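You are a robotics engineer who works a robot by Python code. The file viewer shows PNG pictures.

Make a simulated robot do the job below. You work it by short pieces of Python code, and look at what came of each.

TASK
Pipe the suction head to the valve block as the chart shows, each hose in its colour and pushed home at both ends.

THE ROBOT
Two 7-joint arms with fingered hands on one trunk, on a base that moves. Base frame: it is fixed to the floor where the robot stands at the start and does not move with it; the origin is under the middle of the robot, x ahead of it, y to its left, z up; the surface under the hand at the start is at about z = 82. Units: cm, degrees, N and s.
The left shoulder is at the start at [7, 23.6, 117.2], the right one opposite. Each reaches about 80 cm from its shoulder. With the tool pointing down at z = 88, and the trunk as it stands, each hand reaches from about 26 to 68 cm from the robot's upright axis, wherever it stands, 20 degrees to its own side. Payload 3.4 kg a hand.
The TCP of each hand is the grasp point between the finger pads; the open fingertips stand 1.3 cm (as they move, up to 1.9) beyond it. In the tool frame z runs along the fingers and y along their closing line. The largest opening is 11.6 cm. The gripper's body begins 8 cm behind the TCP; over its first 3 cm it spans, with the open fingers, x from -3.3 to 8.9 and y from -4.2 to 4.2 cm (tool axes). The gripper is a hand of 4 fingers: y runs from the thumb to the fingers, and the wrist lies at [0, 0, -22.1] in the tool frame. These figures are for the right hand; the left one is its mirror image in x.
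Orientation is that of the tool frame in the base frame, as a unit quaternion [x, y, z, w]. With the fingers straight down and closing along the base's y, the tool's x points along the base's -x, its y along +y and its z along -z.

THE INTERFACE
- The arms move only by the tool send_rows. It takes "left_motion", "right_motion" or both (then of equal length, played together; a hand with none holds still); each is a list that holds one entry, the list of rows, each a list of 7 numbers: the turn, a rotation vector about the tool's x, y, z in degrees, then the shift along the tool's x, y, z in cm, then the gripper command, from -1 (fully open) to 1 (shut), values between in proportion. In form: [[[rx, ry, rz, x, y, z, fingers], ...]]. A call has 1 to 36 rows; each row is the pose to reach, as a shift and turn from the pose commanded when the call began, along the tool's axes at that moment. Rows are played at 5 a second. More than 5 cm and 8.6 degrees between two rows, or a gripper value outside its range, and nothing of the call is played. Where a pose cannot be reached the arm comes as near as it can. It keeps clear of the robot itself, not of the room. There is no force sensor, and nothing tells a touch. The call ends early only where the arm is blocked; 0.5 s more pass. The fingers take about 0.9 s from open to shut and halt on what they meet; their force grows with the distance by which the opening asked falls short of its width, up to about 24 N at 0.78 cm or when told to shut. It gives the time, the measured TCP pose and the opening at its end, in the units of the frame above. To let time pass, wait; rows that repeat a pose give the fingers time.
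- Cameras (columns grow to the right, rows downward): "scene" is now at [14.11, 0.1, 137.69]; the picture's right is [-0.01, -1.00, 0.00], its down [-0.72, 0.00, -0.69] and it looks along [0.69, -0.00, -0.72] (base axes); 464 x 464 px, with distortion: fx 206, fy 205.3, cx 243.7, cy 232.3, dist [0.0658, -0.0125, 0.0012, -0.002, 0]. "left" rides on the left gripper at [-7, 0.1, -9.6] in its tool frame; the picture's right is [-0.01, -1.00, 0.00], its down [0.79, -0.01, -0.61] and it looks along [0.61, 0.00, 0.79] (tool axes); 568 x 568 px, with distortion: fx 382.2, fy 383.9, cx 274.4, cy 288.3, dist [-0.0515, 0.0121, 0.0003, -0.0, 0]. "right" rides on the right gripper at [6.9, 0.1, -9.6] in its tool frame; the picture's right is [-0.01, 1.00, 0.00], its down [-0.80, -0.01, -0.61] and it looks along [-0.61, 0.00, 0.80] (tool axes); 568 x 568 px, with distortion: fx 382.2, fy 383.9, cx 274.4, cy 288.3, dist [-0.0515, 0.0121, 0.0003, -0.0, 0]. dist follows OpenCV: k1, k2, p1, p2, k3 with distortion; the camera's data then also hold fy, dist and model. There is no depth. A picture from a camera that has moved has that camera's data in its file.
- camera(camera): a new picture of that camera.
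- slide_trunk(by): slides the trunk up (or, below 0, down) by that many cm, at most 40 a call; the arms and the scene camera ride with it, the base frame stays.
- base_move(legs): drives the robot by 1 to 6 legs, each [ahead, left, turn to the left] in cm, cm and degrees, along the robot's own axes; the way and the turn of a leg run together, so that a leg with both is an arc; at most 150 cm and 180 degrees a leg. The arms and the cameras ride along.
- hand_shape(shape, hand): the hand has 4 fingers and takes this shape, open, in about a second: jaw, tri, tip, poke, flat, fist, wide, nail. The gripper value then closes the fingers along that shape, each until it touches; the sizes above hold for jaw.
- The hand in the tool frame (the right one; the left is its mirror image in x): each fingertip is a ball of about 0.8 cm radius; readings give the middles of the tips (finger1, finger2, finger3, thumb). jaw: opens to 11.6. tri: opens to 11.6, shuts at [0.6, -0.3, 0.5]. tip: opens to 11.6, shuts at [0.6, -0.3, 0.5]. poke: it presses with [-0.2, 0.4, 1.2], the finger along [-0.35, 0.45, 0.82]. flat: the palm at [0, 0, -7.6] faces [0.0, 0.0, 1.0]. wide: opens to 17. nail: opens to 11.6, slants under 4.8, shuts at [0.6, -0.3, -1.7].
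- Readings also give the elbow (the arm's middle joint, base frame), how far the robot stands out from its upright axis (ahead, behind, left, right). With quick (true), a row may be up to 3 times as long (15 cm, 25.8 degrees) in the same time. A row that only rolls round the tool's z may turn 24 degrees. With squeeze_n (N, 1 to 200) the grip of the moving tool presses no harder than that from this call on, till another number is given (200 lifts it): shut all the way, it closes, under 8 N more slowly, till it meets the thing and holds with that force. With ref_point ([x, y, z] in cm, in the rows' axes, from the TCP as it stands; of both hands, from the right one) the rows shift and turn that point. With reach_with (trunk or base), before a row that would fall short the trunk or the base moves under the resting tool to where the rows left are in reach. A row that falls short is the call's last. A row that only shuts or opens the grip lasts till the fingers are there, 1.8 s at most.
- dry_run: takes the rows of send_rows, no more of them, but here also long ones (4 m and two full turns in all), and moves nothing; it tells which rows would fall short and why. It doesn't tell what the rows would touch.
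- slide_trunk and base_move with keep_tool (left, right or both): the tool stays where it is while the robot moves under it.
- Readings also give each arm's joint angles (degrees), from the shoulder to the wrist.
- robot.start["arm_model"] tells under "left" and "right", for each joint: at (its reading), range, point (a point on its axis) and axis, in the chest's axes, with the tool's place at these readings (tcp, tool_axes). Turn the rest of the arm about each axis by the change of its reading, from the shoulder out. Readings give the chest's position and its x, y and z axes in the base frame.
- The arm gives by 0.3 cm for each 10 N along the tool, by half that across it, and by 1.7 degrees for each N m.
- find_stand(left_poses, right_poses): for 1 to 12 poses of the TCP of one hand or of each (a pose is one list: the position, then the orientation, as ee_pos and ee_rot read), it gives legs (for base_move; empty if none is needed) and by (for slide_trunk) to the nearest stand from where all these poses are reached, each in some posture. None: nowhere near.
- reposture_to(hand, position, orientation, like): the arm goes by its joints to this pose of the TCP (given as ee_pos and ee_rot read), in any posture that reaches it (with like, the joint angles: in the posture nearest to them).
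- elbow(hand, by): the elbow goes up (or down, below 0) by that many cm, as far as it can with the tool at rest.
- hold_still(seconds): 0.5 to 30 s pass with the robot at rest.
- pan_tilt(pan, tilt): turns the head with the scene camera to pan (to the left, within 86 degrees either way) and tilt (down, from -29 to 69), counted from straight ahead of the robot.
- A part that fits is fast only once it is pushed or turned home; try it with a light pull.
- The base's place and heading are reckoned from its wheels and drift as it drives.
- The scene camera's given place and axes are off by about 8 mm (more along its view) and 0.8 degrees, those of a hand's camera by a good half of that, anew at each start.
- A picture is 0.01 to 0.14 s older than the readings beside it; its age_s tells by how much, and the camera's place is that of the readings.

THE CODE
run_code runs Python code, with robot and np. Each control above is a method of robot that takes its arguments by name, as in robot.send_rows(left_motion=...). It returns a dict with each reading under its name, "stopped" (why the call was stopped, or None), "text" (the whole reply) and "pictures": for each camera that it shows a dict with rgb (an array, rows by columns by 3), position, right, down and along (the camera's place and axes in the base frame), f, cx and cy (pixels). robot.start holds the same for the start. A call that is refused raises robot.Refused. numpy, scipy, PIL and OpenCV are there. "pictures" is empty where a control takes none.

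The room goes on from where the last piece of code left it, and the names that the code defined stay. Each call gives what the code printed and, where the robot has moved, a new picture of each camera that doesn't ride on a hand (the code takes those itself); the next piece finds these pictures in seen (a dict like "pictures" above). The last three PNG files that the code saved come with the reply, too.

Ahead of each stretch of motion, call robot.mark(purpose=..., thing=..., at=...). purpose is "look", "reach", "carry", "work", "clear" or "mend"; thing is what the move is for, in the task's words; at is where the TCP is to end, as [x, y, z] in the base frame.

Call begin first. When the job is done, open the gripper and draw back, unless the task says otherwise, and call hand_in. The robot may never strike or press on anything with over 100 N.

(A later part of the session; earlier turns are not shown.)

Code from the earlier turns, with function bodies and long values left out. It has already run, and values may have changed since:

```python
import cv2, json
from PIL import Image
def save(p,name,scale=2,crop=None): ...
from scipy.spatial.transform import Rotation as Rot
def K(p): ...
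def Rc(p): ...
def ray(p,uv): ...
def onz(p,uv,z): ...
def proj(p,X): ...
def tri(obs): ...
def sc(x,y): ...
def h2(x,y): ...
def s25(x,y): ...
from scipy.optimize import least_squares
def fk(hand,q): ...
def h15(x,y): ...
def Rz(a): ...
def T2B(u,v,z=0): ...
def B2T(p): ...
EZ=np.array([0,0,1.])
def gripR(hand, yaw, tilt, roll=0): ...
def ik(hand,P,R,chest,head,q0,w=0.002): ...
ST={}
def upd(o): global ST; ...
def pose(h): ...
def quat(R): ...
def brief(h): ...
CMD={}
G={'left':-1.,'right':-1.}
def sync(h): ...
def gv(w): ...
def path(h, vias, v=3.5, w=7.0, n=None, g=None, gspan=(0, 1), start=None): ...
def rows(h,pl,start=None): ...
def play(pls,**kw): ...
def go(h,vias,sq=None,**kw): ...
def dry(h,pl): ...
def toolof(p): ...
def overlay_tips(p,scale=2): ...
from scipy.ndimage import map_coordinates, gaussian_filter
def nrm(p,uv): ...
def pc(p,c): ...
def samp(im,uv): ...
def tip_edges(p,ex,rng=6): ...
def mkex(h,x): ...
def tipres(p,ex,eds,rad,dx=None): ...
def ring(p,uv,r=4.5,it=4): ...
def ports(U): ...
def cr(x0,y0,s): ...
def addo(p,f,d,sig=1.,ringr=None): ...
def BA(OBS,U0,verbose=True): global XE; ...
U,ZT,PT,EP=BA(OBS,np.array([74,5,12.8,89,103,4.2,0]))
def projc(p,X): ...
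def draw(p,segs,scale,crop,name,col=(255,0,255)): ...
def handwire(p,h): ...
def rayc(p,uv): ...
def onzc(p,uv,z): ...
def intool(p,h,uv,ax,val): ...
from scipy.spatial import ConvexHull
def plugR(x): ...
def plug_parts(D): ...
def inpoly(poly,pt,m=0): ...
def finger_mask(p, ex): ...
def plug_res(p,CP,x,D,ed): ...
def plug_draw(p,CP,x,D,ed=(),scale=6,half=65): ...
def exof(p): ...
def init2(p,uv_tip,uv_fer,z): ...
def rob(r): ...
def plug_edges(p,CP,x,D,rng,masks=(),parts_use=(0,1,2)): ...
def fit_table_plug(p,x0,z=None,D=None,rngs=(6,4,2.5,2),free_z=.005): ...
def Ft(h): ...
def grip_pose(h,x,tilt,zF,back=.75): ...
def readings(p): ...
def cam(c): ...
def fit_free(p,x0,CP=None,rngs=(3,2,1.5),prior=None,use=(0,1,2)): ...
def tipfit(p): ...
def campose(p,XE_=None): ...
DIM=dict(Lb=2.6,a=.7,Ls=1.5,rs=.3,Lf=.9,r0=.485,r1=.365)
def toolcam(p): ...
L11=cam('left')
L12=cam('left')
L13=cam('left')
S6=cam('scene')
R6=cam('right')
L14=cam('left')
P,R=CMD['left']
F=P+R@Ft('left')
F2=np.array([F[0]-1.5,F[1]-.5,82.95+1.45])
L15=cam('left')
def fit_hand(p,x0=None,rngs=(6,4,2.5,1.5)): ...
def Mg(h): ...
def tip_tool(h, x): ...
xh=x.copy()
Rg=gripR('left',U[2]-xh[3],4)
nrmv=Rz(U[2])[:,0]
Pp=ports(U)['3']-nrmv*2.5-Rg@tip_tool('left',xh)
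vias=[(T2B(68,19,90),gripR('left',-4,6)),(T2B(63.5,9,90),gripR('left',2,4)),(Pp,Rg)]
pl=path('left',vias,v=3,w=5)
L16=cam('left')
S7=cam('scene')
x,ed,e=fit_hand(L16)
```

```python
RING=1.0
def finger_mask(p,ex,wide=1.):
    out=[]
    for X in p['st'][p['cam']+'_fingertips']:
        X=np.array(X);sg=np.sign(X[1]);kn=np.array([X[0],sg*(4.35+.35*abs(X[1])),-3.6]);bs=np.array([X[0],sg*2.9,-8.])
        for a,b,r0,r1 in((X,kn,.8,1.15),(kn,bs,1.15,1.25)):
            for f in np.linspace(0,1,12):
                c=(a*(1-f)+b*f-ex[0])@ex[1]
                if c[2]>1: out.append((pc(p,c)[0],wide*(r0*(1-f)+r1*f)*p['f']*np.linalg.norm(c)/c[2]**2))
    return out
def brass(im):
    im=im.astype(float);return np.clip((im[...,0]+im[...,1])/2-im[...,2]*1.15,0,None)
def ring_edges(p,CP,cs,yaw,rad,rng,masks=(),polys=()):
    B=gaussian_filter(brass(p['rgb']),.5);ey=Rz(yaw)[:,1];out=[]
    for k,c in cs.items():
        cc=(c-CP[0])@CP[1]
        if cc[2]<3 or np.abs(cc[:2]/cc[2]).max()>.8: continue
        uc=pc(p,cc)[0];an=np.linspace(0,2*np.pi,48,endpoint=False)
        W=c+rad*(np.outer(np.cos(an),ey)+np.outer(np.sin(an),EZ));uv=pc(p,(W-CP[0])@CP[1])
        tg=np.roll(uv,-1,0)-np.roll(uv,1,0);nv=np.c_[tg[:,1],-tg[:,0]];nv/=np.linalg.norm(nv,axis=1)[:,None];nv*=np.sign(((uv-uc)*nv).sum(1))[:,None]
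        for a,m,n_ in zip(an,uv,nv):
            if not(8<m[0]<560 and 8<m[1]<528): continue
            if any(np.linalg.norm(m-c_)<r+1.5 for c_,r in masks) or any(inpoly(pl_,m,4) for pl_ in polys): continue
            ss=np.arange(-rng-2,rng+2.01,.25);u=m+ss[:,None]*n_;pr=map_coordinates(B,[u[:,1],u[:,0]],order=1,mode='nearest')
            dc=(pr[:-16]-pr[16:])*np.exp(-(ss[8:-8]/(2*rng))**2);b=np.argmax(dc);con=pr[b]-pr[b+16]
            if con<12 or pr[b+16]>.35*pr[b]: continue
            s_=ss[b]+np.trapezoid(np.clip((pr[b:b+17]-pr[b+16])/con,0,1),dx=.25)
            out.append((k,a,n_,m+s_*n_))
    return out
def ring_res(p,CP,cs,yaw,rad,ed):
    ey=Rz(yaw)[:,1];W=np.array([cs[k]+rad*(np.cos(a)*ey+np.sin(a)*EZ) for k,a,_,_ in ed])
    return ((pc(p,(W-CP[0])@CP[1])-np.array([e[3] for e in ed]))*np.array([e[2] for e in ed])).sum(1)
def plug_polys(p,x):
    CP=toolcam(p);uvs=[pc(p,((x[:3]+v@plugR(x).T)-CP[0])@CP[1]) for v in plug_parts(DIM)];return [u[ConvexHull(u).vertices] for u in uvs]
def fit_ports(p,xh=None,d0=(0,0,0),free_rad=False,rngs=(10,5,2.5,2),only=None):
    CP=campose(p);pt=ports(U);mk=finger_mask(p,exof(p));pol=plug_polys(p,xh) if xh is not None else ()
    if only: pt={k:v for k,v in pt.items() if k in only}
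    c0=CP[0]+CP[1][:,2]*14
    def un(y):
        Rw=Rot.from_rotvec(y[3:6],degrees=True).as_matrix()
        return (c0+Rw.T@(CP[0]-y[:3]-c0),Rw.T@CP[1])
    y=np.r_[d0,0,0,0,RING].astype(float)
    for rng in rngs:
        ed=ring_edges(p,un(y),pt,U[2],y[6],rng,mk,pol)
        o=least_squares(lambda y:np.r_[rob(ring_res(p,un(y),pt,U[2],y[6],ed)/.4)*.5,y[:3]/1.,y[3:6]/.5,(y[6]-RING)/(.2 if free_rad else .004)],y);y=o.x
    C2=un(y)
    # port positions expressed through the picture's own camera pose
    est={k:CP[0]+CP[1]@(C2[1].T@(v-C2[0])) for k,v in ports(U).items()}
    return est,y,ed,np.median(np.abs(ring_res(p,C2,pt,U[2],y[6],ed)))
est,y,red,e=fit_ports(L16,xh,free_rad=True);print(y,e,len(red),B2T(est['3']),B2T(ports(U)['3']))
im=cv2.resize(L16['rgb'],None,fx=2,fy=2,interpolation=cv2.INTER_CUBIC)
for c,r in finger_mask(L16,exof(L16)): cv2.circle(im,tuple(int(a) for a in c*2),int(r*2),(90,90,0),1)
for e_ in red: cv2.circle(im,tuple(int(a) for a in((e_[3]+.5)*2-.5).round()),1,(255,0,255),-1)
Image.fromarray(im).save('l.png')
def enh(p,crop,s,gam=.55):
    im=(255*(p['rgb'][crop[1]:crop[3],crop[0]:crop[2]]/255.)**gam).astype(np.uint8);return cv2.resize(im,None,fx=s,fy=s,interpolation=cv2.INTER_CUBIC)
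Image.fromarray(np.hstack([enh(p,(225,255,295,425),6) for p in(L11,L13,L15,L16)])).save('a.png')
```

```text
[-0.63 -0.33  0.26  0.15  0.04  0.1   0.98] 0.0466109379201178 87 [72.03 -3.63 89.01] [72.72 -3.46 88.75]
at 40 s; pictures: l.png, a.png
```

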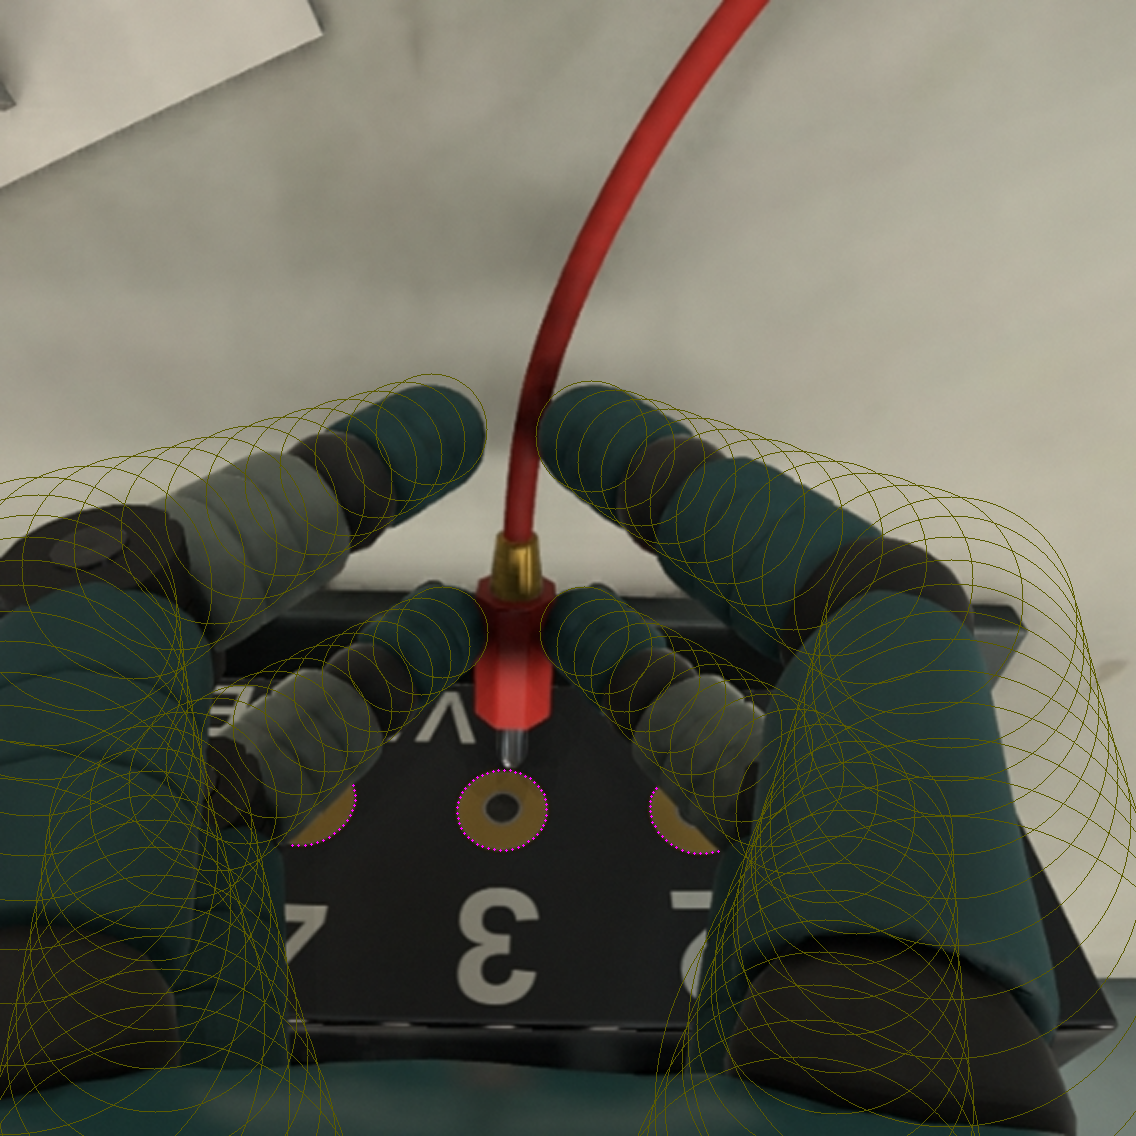

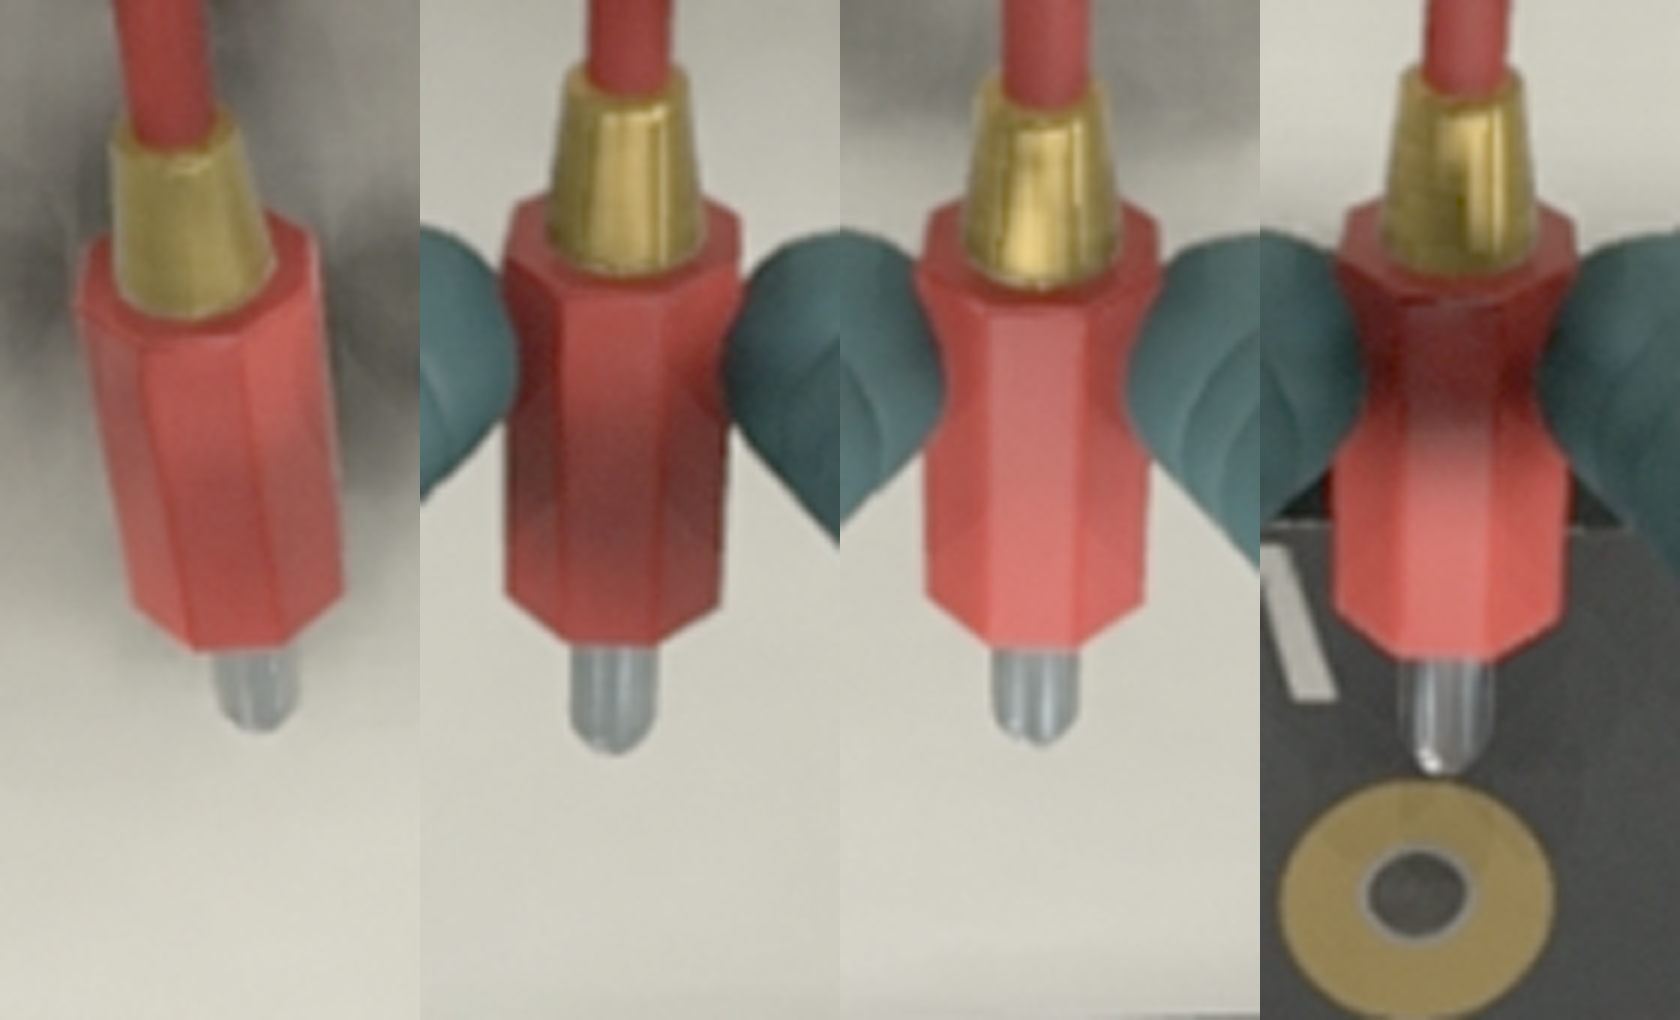

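```python
COL='red'
def memb(pr,kind):
    R_,G_,B_=pr[...,0],pr[...,1],pr[...,2];S=R_+G_+B_+25
    if kind=='red': return np.clip((R_-1.25*G_-.25*B_)/S*3.5,0,1)
    if kind=='blue': return np.clip((B_-1.1*R_-.5*G_)/S*5,0,1)
    if kind=='yellow': return np.clip((np.minimum(R_*.9,G_)-1.5*B_)/S*4.5,0,1)
    if kind=='brass': return np.clip((np.minimum(R_*.9,G_)-1.2*B_)/S*7,0,1)
def plug_edges(p,CP,x,D,rng,masks=(),parts_use=(0,1,2)):
    P,R=CP;im=p['rgb'].astype(float);parts=plug_parts(D);Rp=plugR(x)
    uvs=[pc(p,((x[:3]+v@Rp.T)-P)@R) for v in parts];hl=[ConvexHull(u).vertices for u in uvs];polys=[u[h] for u,h in zip(uvs,hl)]
    behind=(Rp.T@(P-x[:3]))[0];out=[]
    a,b=pc(p,(np.array([x[:3]-Rp[:,0]*2.2,x[:3]-Rp[:,0]*3.2])-P)@R);dv=(b-a)/np.linalg.norm(b-a)
    MC=np.array([m[0] for m in masks]).reshape(-1,2);MR=np.array([m[1] for m in masks])
    ss=np.arange(-rng-1.5,rng+1.51,.25);win=np.exp(-(ss[6:-6]/(1.6*rng))**2)
    for k in parts_use:
        u,h=uvs[k],hl[k];acc=0;cen=polys[k].mean(0)
        for i,j in zip(h,np.roll(h,-1)):
            e=u[j]-u[i];Ln=np.linalg.norm(e)
            if Ln<1e-6: continue
            nv=np.array([e[1],-e[0]])/Ln
            if nv@(u[i]-cen)<0: nv=-nv
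            while acc<Ln:
                f=acc/Ln;acc+=1.2;m=u[i]+f*e
                if k==0 and min(f,1-f)*Ln<1: continue
                if not(6<m[0]<im.shape[1]-6 and 6<m[1]<im.shape[0]-6): continue
                inner=False
                if k==0:
                    if inpoly(polys[2],m,2) and behind<-D['Lb']/2: continue
                    if inpoly(polys[1],m,2) and behind>D['Lb']/2: continue
                elif k==1 and inpoly(polys[0],m,2): continue
                elif k==2:
                    inner=inpoly(polys[0],m,2)
                    if inner and behind>-D['Lb']/2-1: continue
                    if nv@dv>.45: continue
                if len(MR) and (np.linalg.norm(MC-m,axis=1)<MR+1).any(): continue
                pr=samp(im,m+ss[:,None]*nv);dc=np.linalg.norm(pr[12:]-pr[:-12],axis=1)
                if k==0 or (k==2 and not(inner and COL=='yellow')):
                    mb=memb(pr,COL if k==0 else 'brass');dm=np.clip(mb[:-12]-mb[12:],0,None)
                    if dm.max()<.3: continue
                    sc_=dm*np.sqrt(dc)*win
                elif k==2:
                    mb=(pr[:,1]-pr[:,2])/(pr.sum(1)+25);dm=np.clip(mb[12:]-mb[:-12],0,None)
                    if dm.max()<.06: continue
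                    sc_=dm*np.sqrt(dc)*win
                else:
                    fl=np.array([np.linalg.norm(pr[min(q+18,len(pr)-1)]-pr[q+12]) for q in range(len(dc))]);sc_=dc/(1+fl/8)*win
                b=np.argmax(sc_);ci,co=pr[b],pr[b+12];con=np.linalg.norm(ci-co)
                if con<14: continue
                tt=np.clip((pr[b:b+13]-co)@(ci-co)/con**2,0,1);s_=ss[b]+np.trapezoid(tt,dx=.25)
                out.append((k,i,j,f,nv,m+s_*nv,min(1,con/40)*(.7 if k==2 else 1)))
            acc-=Ln
    return out
def fit_free(p,x0,CP=None,rngs=(3,2,1.5),prior=None,use=(0,1,2)):
    CP=CP or campose(p);x=np.array(x0,float);mk=finger_mask(p,exof(p),.93)
    prior=prior or (lambda y:np.r_[y[4]/.05,y[5]/1])
    for rng in rngs:
        ed=plug_edges(p,CP,x,DIM,rng,mk,use)
        o=least_squares(lambda y:np.r_[rob(plug_res(p,CP,y,DIM,ed)/.3)*.35,prior(y)],x);x=o.x
    return x,ed,np.median(np.abs(plug_res(p,CP,x,DIM,ed)))
def fit_hand(p,x0=None,rngs=(6,4,2.5,1.5),pts=(-12,-2,8,16)):
    best=None
    for pt in ([x0[4]] if x0 is not None else pts):
        xi=np.array([.72,0,-.5+.72*np.sin(np.radians(pt)),0,pt,0]) if x0 is None else x0
        x,ed,e=fit_free(p,xi,toolcam(p),rngs,lambda y:np.r_[(y[2]-y[0]*np.tan(np.radians(y[4]))+.5)/.2,y[5]/10])
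        sc_=np.mean(np.minimum(np.abs(plug_res(p,toolcam(p),x,DIM,ed)),1))+3/(len(ed)+1)
        if best is None or sc_<best[0]: best=(sc_,x,ed)
    return best[1],best[2],best[0]
ims=[]
for p in(L11,L12,L13,L15,L16):
    x,ed,e=fit_hand(p);print(x,round(e,2),len(ed),tip_tool('left',x));ims.append(plug_draw(p,toolcam(p),x,DIM,ed,5,65)[:,160:-160])
Image.fromarray(np.hstack(ims)).save('a.png');xh=x
RING=.98
def gap(p,xh,port,est):
    P,R=p['tool'];tipw=P+R@tip_tool(p['cam'],xh);d=R@Mg(p['cam'])@plugR(xh)[:,0]
    dT=B2T(d);return est[port]-tipw,np.degrees(np.arctan2(dT[1],dT[0])),np.degrees(np.arcsin(dT[2]))
g,ya,pi=gap(L16,xh,'3',est);print(B2T(g),ya,pi)
```

```text
[ 1.06  0.09 -0.63  6.14  0.46 -0.21] 0.21 228 [ 5.45 -0.36  1.11]
[ 0.75 -0.03 -0.44 -1.49 -0.03  0.51] 0.16 190 [5.15 0.09 0.94]
[ 0.83 -0.02 -0.52 -1.39  7.11  2.08] 0.17 219 [5.21 0.08 0.71]
[ 0.83 -0.03 -0.49 -0.98  4.72  0.61] 0.18 188 [5.22 0.07 0.78]
[ 0.73 -0.05 -0.33 -1.37  8.04  1.2 ] 0.33 197 [5.11 0.11 0.48]
[ 1.93 -0.21  0.12] -0.38107100211470335 12.183634911614897
at 40 s; pictures: a.png
```

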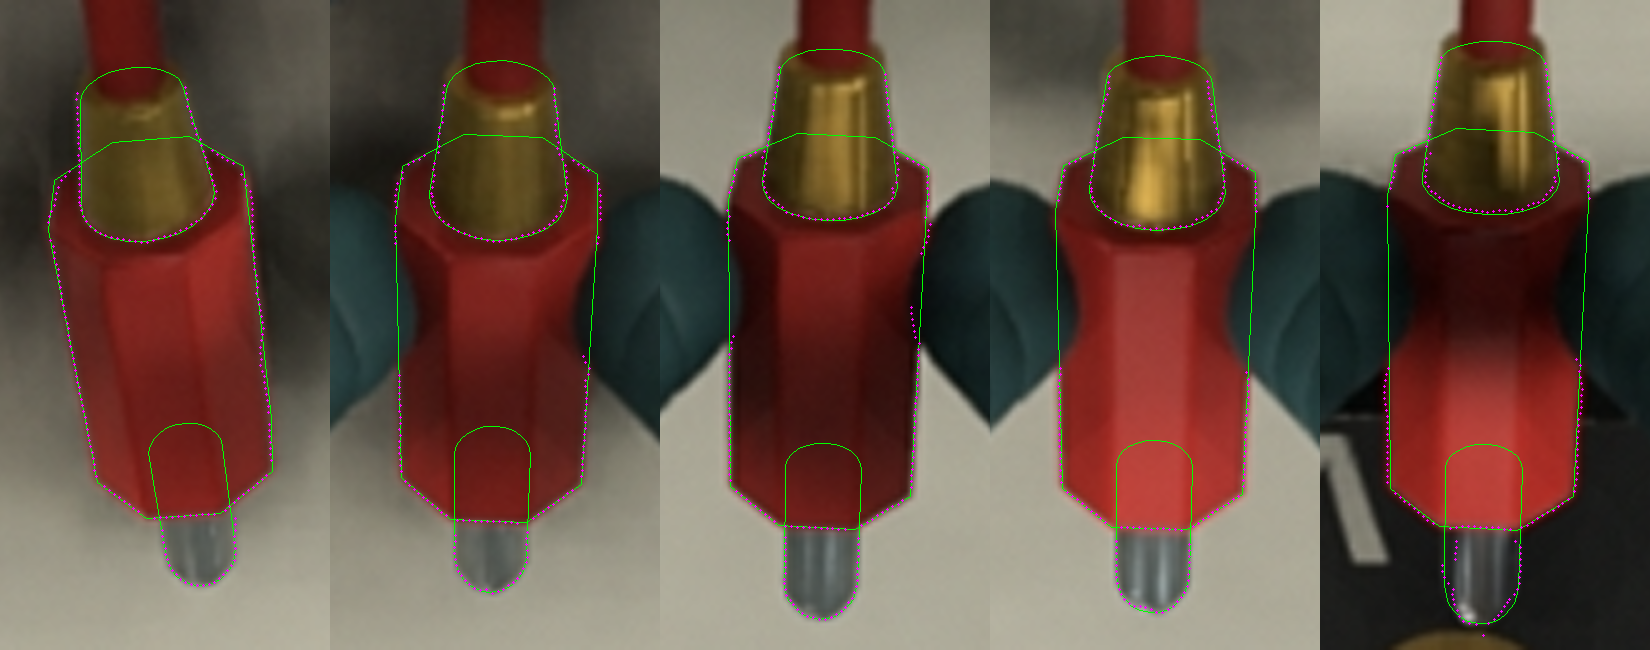

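```python
def pinch_coords(x): return plugR(np.r_[x[:5],0]).T@(-x[:3])     # finger pair centre in the plug's own axes
PIN=pinch_coords(fit_hand(L15)[0]);print(PIN,pinch_coords(fit_hand(L13)[0]))
def fit_held(p,x0,PIN,sig=.04,rngs=(4,2.5,1.5)):
    def pr(y):
        d=pinch_coords(y)-PIN;return np.r_[d[0]/.15,d[2]/sig,y[5]/10]
    return fit_free(p,x0,toolcam(p),rngs,pr)
xh,ed,e=fit_held(L16,xh,PIN,.015);print(xh,e,tip_tool('left',xh))
est,y,red,e=fit_ports(L16,xh,y[:3]);g,ya,pi=gap(L16,xh,'3',est);print(B2T(g),ya,pi)
robot.mark(purpose='work',thing='red plug into valve 3',at=(ports(U)['3']-T2B(4.6,0)).tolist())
P,R=CMD['left']
go('left',[(P+g-nrmv*.75,R)],n=3)
L17=cam('left')
def look(p,port,xh,y0=(0,0,0),sig=.03,name='a.png',PIN_=None):
    xh,ed,e=fit_held(p,xh,PIN if PIN_ is None else PIN_,sig)
    est,y,red,e2=fit_ports(p,xh,y0);g,ya,pi=gap(p,xh,port,est)
    print('plug',xh,round(e,2),'pin',pinch_coords(xh),'| port',B2T(est[port]),round(e2,2),len(red),'| gap',B2T(g),'yaw %.1f pitch %.1f'%(ya,pi),'lag',B2T(readings(p)[0]-p['cmd'][0]))
    im=plug_draw(p,toolcam(p),xh,DIM,ed,5,90);raw=plug_draw(p,toolcam(p),xh,{**DIM},(),5,90)
    CP=toolcam(p);c=pc(p,((xh[:3]+plug_parts(DIM)[0]@plugR(xh).T)-CP[0])@CP[1]).mean(0).round().astype(int)-90
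    uv=projc(p,est[port])[0];cv2.drawMarker(im,tuple(int(a) for a in((uv-c+.5)*5-.5)),(0,255,255),cv2.MARKER_CROSS,12,1)
    Image.fromarray(np.hstack([im[:,200:-200],enh(p,(c[0],c[1],c[0]+180,c[1]+180),5,.7)])).save(name)
    return xh,g,y[:3],est,ya,pi
xh,g,y0,est,ya,pi=look(L17,'3',xh,y[:3])
print(fit_hand(L17,xh)[0])
```

```text
[-0.79  0.01  0.56] [-0.76  0.    0.62]
[ 0.82 -0.05 -0.42 -1.16  9.5   1.54] 0.18320567160911572 [5.19 0.1  0.51]
[ 1.84 -0.22  0.14] -0.1830217346578013 13.636986658665913
plug [ 0.82 -0.05 -0.41 -1.82  8.71 -2.13] 0.28 pin [-0.74  0.02  0.53] | port [72.04 -3.66 88.98] 0.03 40 | gap [ 0.74  0.03 -0.05] yaw -0.8 pitch 12.8 lag [-0.01  0.06 -0.14]
[ 0.64 -0.03 -0.24 -1.76  7.35 -1.29]
at 41 s; pictures: scene, a.png
```

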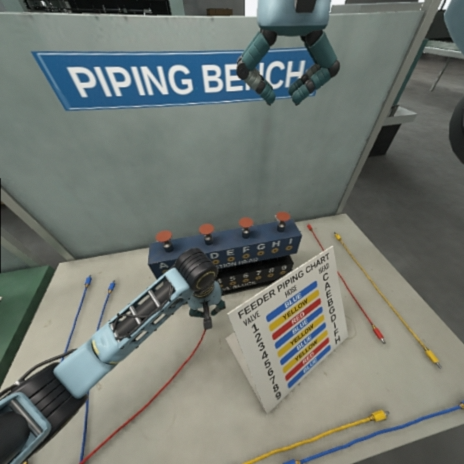

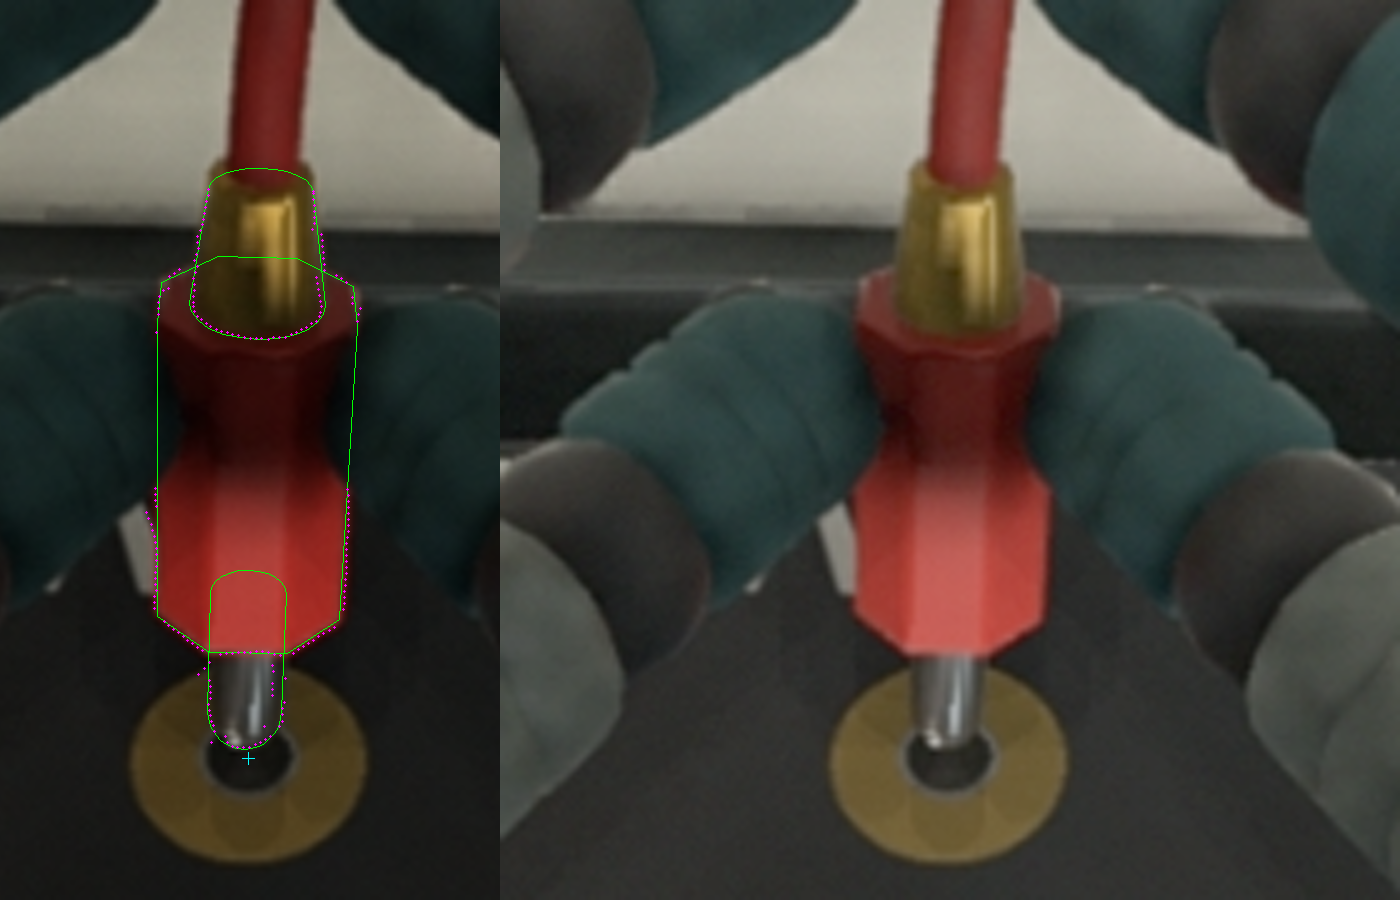

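```python
P,R=CMD['left']
go('left',[(P+g+nrmv*.35,R)],n=4)
L18=cam('left');print(ST['left_fingertips'])
def fit_held(p,x0,PIN,sig=.04,rngs=(4,2.5,1.5),use=(0,1,2),sx=.15):
    def pr(y):
        d=pinch_coords(y)-PIN;return np.r_[d[0]/sx,d[2]/sig,y[5]/10]
    return fit_free(p,x0,toolcam(p),rngs,pr,use)
def look(p,port,xh,y0=(0,0,0),sig=.03,name='a.png',use=(0,1,2),rr=(6,3,2)):
    xh,ed,e=fit_held(p,xh,PIN,sig,use=use)
    est,y,red,e2=fit_ports(p,xh,y0,rngs=rr);g,ya,pi=gap(p,xh,port,est)
    print('plug',xh,round(e,2),'pin',pinch_coords(xh),'| port',B2T(est[port]),round(e2,2),len(red),'| gap',B2T(g),'yaw %.1f pitch %.1f'%(ya,pi),'lag',B2T(readings(p)[0]-p['cmd'][0]))
    im=plug_draw(p,toolcam(p),xh,DIM,ed,5,90)
    CP=toolcam(p);c=pc(p,((xh[:3]+plug_parts(DIM)[0]@plugR(xh).T)-CP[0])@CP[1]).mean(0).round().astype(int)-90
    uv=projc(p,est[port])[0];cv2.drawMarker(im,tuple(int(a) for a in((uv-c+.5)*5-.5)),(0,255,255),cv2.MARKER_CROSS,12,1)
    for e_ in red: cv2.circle(im,tuple(int(a) for a in((e_[3]-c+.5)*5-.5).round()),1,(0,255,255),-1)
    Image.fromarray(np.hstack([im[:,200:-200],enh(p,(c[0],c[1],c[0]+180,c[1]+180),5,.7)])).save(name)
    return xh,g,y[:3],est,ya,pi
xh,g,y0,est,ya,pi=look(L18,'3',xh,y0,use=(0,2))
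```

```text
[[-1.93, 1.2, 0.6], [1.86, 1.2, 0.43], [1.92, -1.32, 0.48], [-1.96, -1.14, 0.39]]
plug [ 0.7   0.01 -0.38 -0.74 13.46 -1.34] 0.25 pin [-0.6  -0.01  0.53] | port [72.11 -3.58 88.96] 0.07 35 | gap [ 0.03 -0.02 -0.18] yaw 0.2 pitch 17.0 lag [-0.24  0.06 -0.16]
at 42 s; pictures: scene, a.png
```

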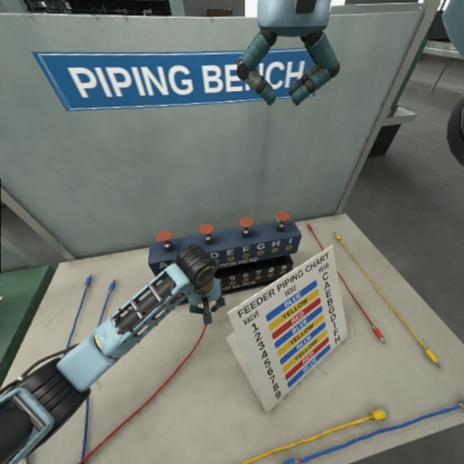

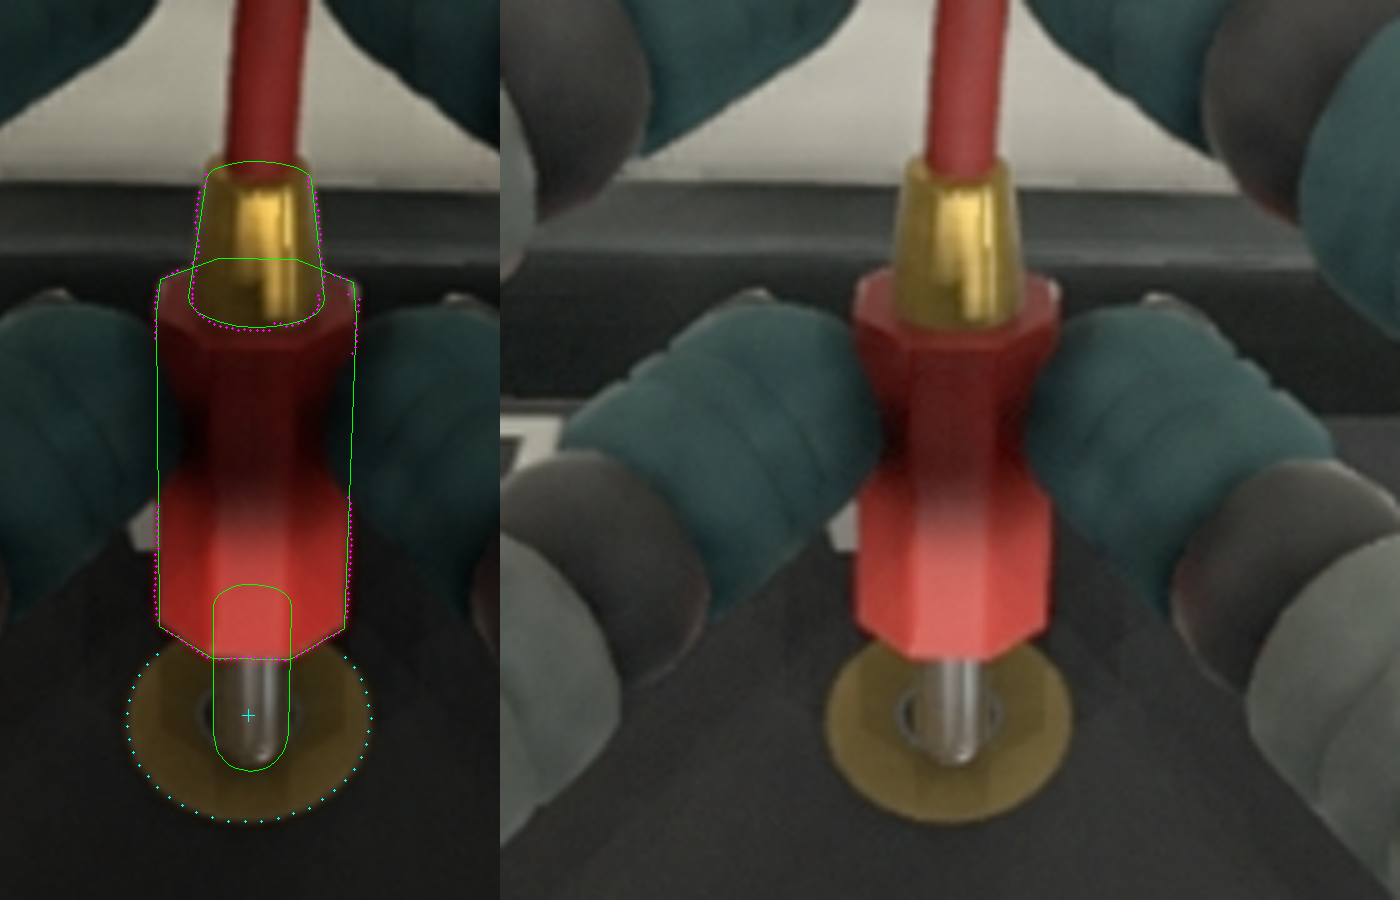

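```python
robot.mark(purpose='mend',thing='red plug into valve 3',at=(ports(U)['3']-T2B(4.6,0)).tolist())
RING=.99;U[5]=4.25
DIM=dict(Lb=2.58,a=.693,Ls=1.48,rs=.296,Lf=.9,r0=.48,r1=.365)
PIN=pinch_coords(fit_hand(L15)[0]);print(PIN)
print(look(L17,'3',xh,y0)[1]);xh,g,y0,est,ya,pi=look(L18,'3',xh,y0,use=(0,1,2))
P,R=CMD['left'];tt=tip_tool('left',xh);tipc=P+R@tt
Rg=gripR('left',U[2]+1,2)
tip2=tipc-nrmv*.65-EZ*.32
pl=path('left',[(P-nrmv*.45,R),(tip2-Rg@tt,Rg)],n=3)
play({'left':pl})
L19=cam('left');xh,g,y0,est,ya,pi=look(L19,'3',xh,y0)
```

```text
[-0.72  0.01  0.47]
plug [ 0.74 -0.04 -0.33 -1.49  9.   -1.23] 0.28 pin [-0.68  0.02  0.44] | port [72.18 -3.66 88.88] 0.03 40 | gap [ 0.99  0.   -0.23] yaw -0.5 pitch 13.1 lag [-0.01  0.06 -0.14]
[ 0.96  0.23 -0.23]
plug [ 0.64 -0.01 -0.32 -1.72 12.5  -4.71] 0.27 pin [-0.56 -0.01  0.45] | port [72.24 -3.59 88.86] 0.07 35 | gap [ 0.23  0.04 -0.29] yaw -0.8 pitch 16.1 lag [-0.24  0.06 -0.16]
plug [ 0.73 -0.03 -0.35 -1.72  9.42 -7.49] 0.25 pin [-0.66  0.01  0.46] | port [72.13 -3.56 88.89] 0.06 40 | gap [0.49 0.07 0.12] yaw -0.7 pitch 11.4 lag [ 0.04  0.1  -0.06]
at 44 s; pictures: scene, a.png
```

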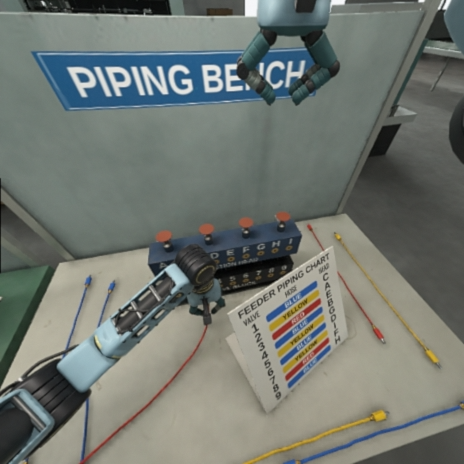

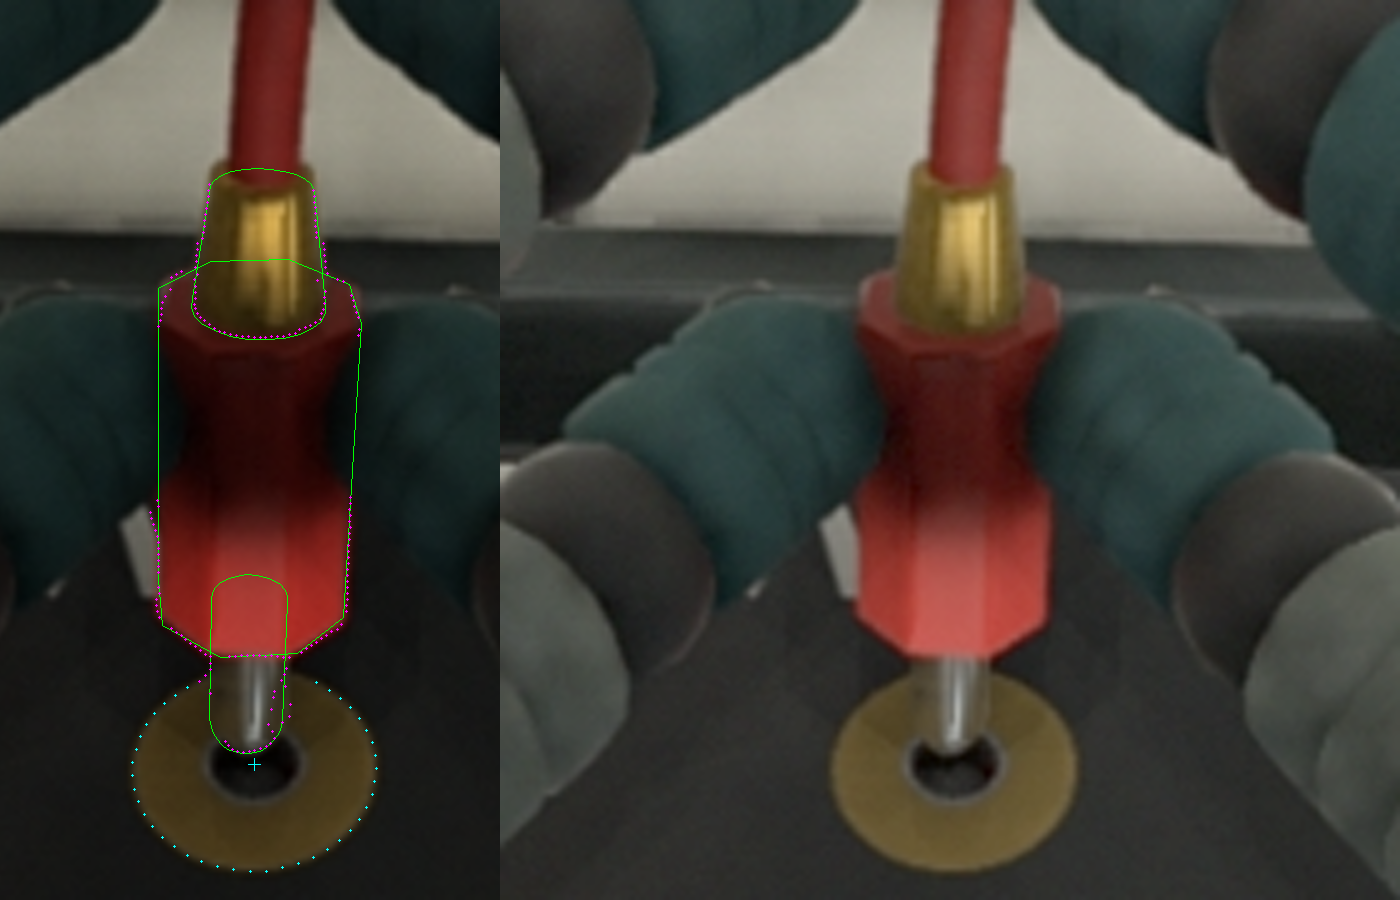

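```python
robot.mark(purpose='work',thing='red plug into valve 3',at=(ports(U)['3']-T2B(4.6,0)).tolist())
P,R=CMD['left']
play({'left':[(P+T2B(.1,.04,.08),R,G['left']),(P+T2B(.45,.04,.09),R,G['left']),(P+T2B(.75,.04,.1),R,G['left'])]})
L20=cam('left');print(ST['left_fingertips']);xh[5]=0
xh,g,y0,est,ya,pi=look(L20,'3',xh,y0,use=(0,2))
```

```text
[[-1.93, 1.2, 0.6], [1.89, 1.2, 0.49], [1.93, -1.24, 0.5], [-1.96, -1.14, 0.39]]
plug [ 0.67 -0.02 -0.32 -0.57 11.93 -0.64] 0.22 pin [-0.59  0.01  0.45] | port [72.24 -3.57 88.85] 0.05 36 | gap [ 0.05  0.   -0.09] yaw 0.4 pitch 13.8 lag [-0.14  0.04 -0.13]
at 45 s; pictures: scene, a.png
```

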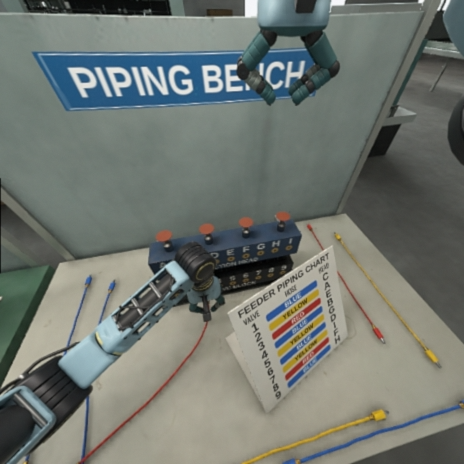

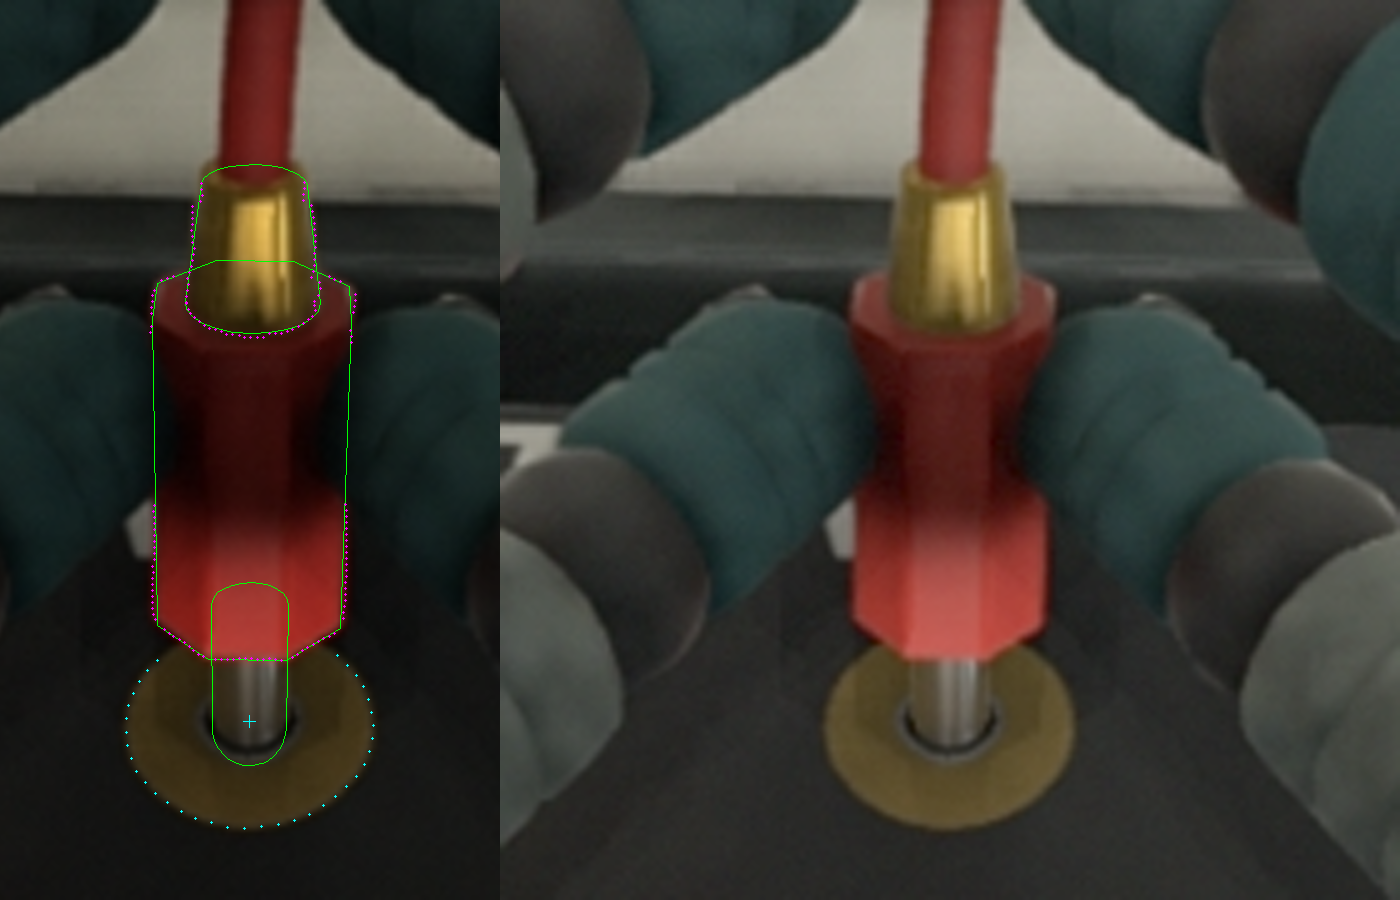

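```python
P,R=CMD['left'];F=P+R@Ft('left')
Rg=gripR('left',U[2]+1,6);F2=F+T2B(.15,0,.65)
go('left',[(F2-Rg@Ft('left'),Rg)],n=5)
L21=cam('left');print(ST['left_fingertips'])
xh[4]=2;xh,_,_=fit_held(L21,xh,PIN,use=(0,2),rngs=(6,4,3))
xh,g,y0,est,ya,pi=look(L21,'3',xh,y0,use=(0,2))
```

```text
[[-1.93, 1.2, 0.6], [1.89, 1.2, 0.49], [1.93, -1.24, 0.5], [-1.96, -1.14, 0.39]]
plug [ 0.6  -0.04 -0.48 -1.   -2.37 -1.33] 0.23 pin [-0.62  0.03  0.45] | port [72.21 -3.6  88.89] 0.06 30 | gap [-0.34 -0.   -0.15] yaw -0.2 pitch 3.4 lag [ 0.14  0.07 -0.14]
at 47 s; pictures: scene, a.png
```

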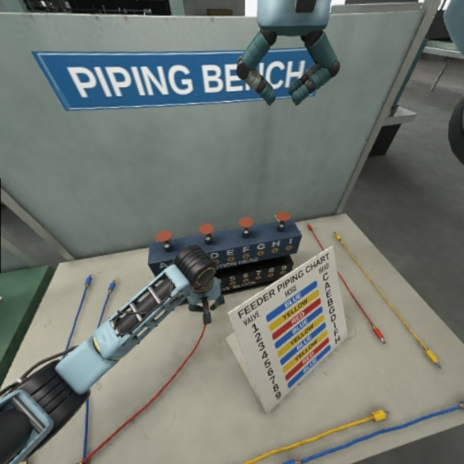

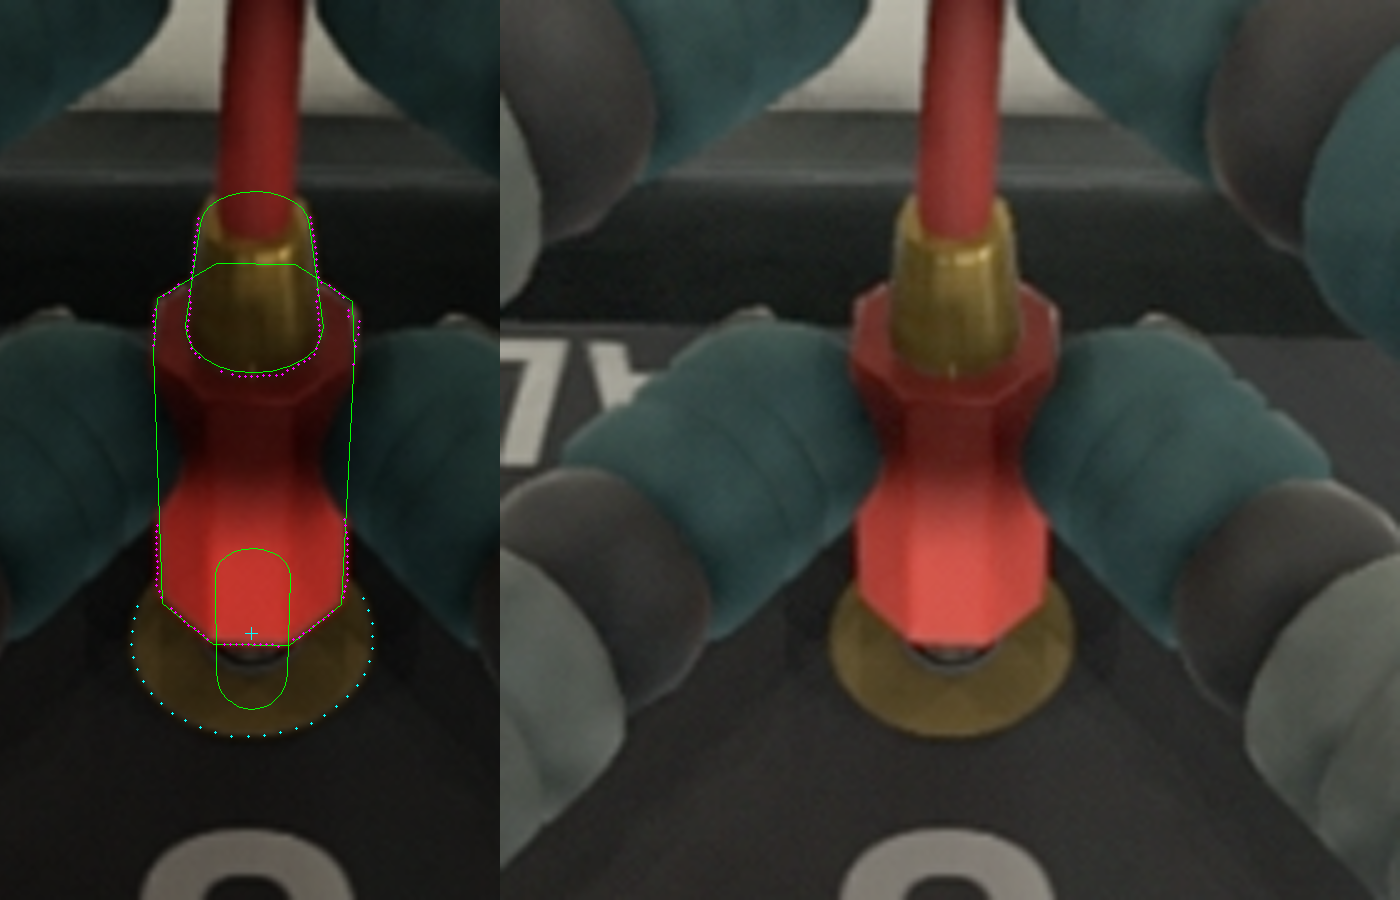

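```python
P,R=CMD['left'];F=P+R@Ft('left')
Rg=gripR('left',U[2]+1,11);F2=F+T2B(1.1,0,.06)
go('left',[(F2-Rg@Ft('left'),Rg)],n=7)
L22=cam('left');print(ST['left_fingertips'])
xh[4]=-10;xh,_,_=fit_held(L22,xh,PIN,use=(0,2),rngs=(6,4,3))
xh,g,y0,est,ya,pi=look(L22,'3',xh,y0,use=(0,2));save(L22,'l.png',1.5)
```

```text
[[-1.93, 1.2, 0.6], [1.89, 1.2, 0.49], [1.93, -1.24, 0.5], [-1.96, -1.14, 0.39]]
plug [ 0.35 -0.02 -0.53 -0.31 -9.32  0.62] 0.14 pin [-0.43  0.02  0.47] | port [72.22 -3.56 88.81] 0.08 47 | gap [-0.77 -0.   -0.08] yaw 0.6 pitch 1.1 lag [-0.38  0.02 -0.13]
at 49 s; pictures: scene, a.png, l.png
```

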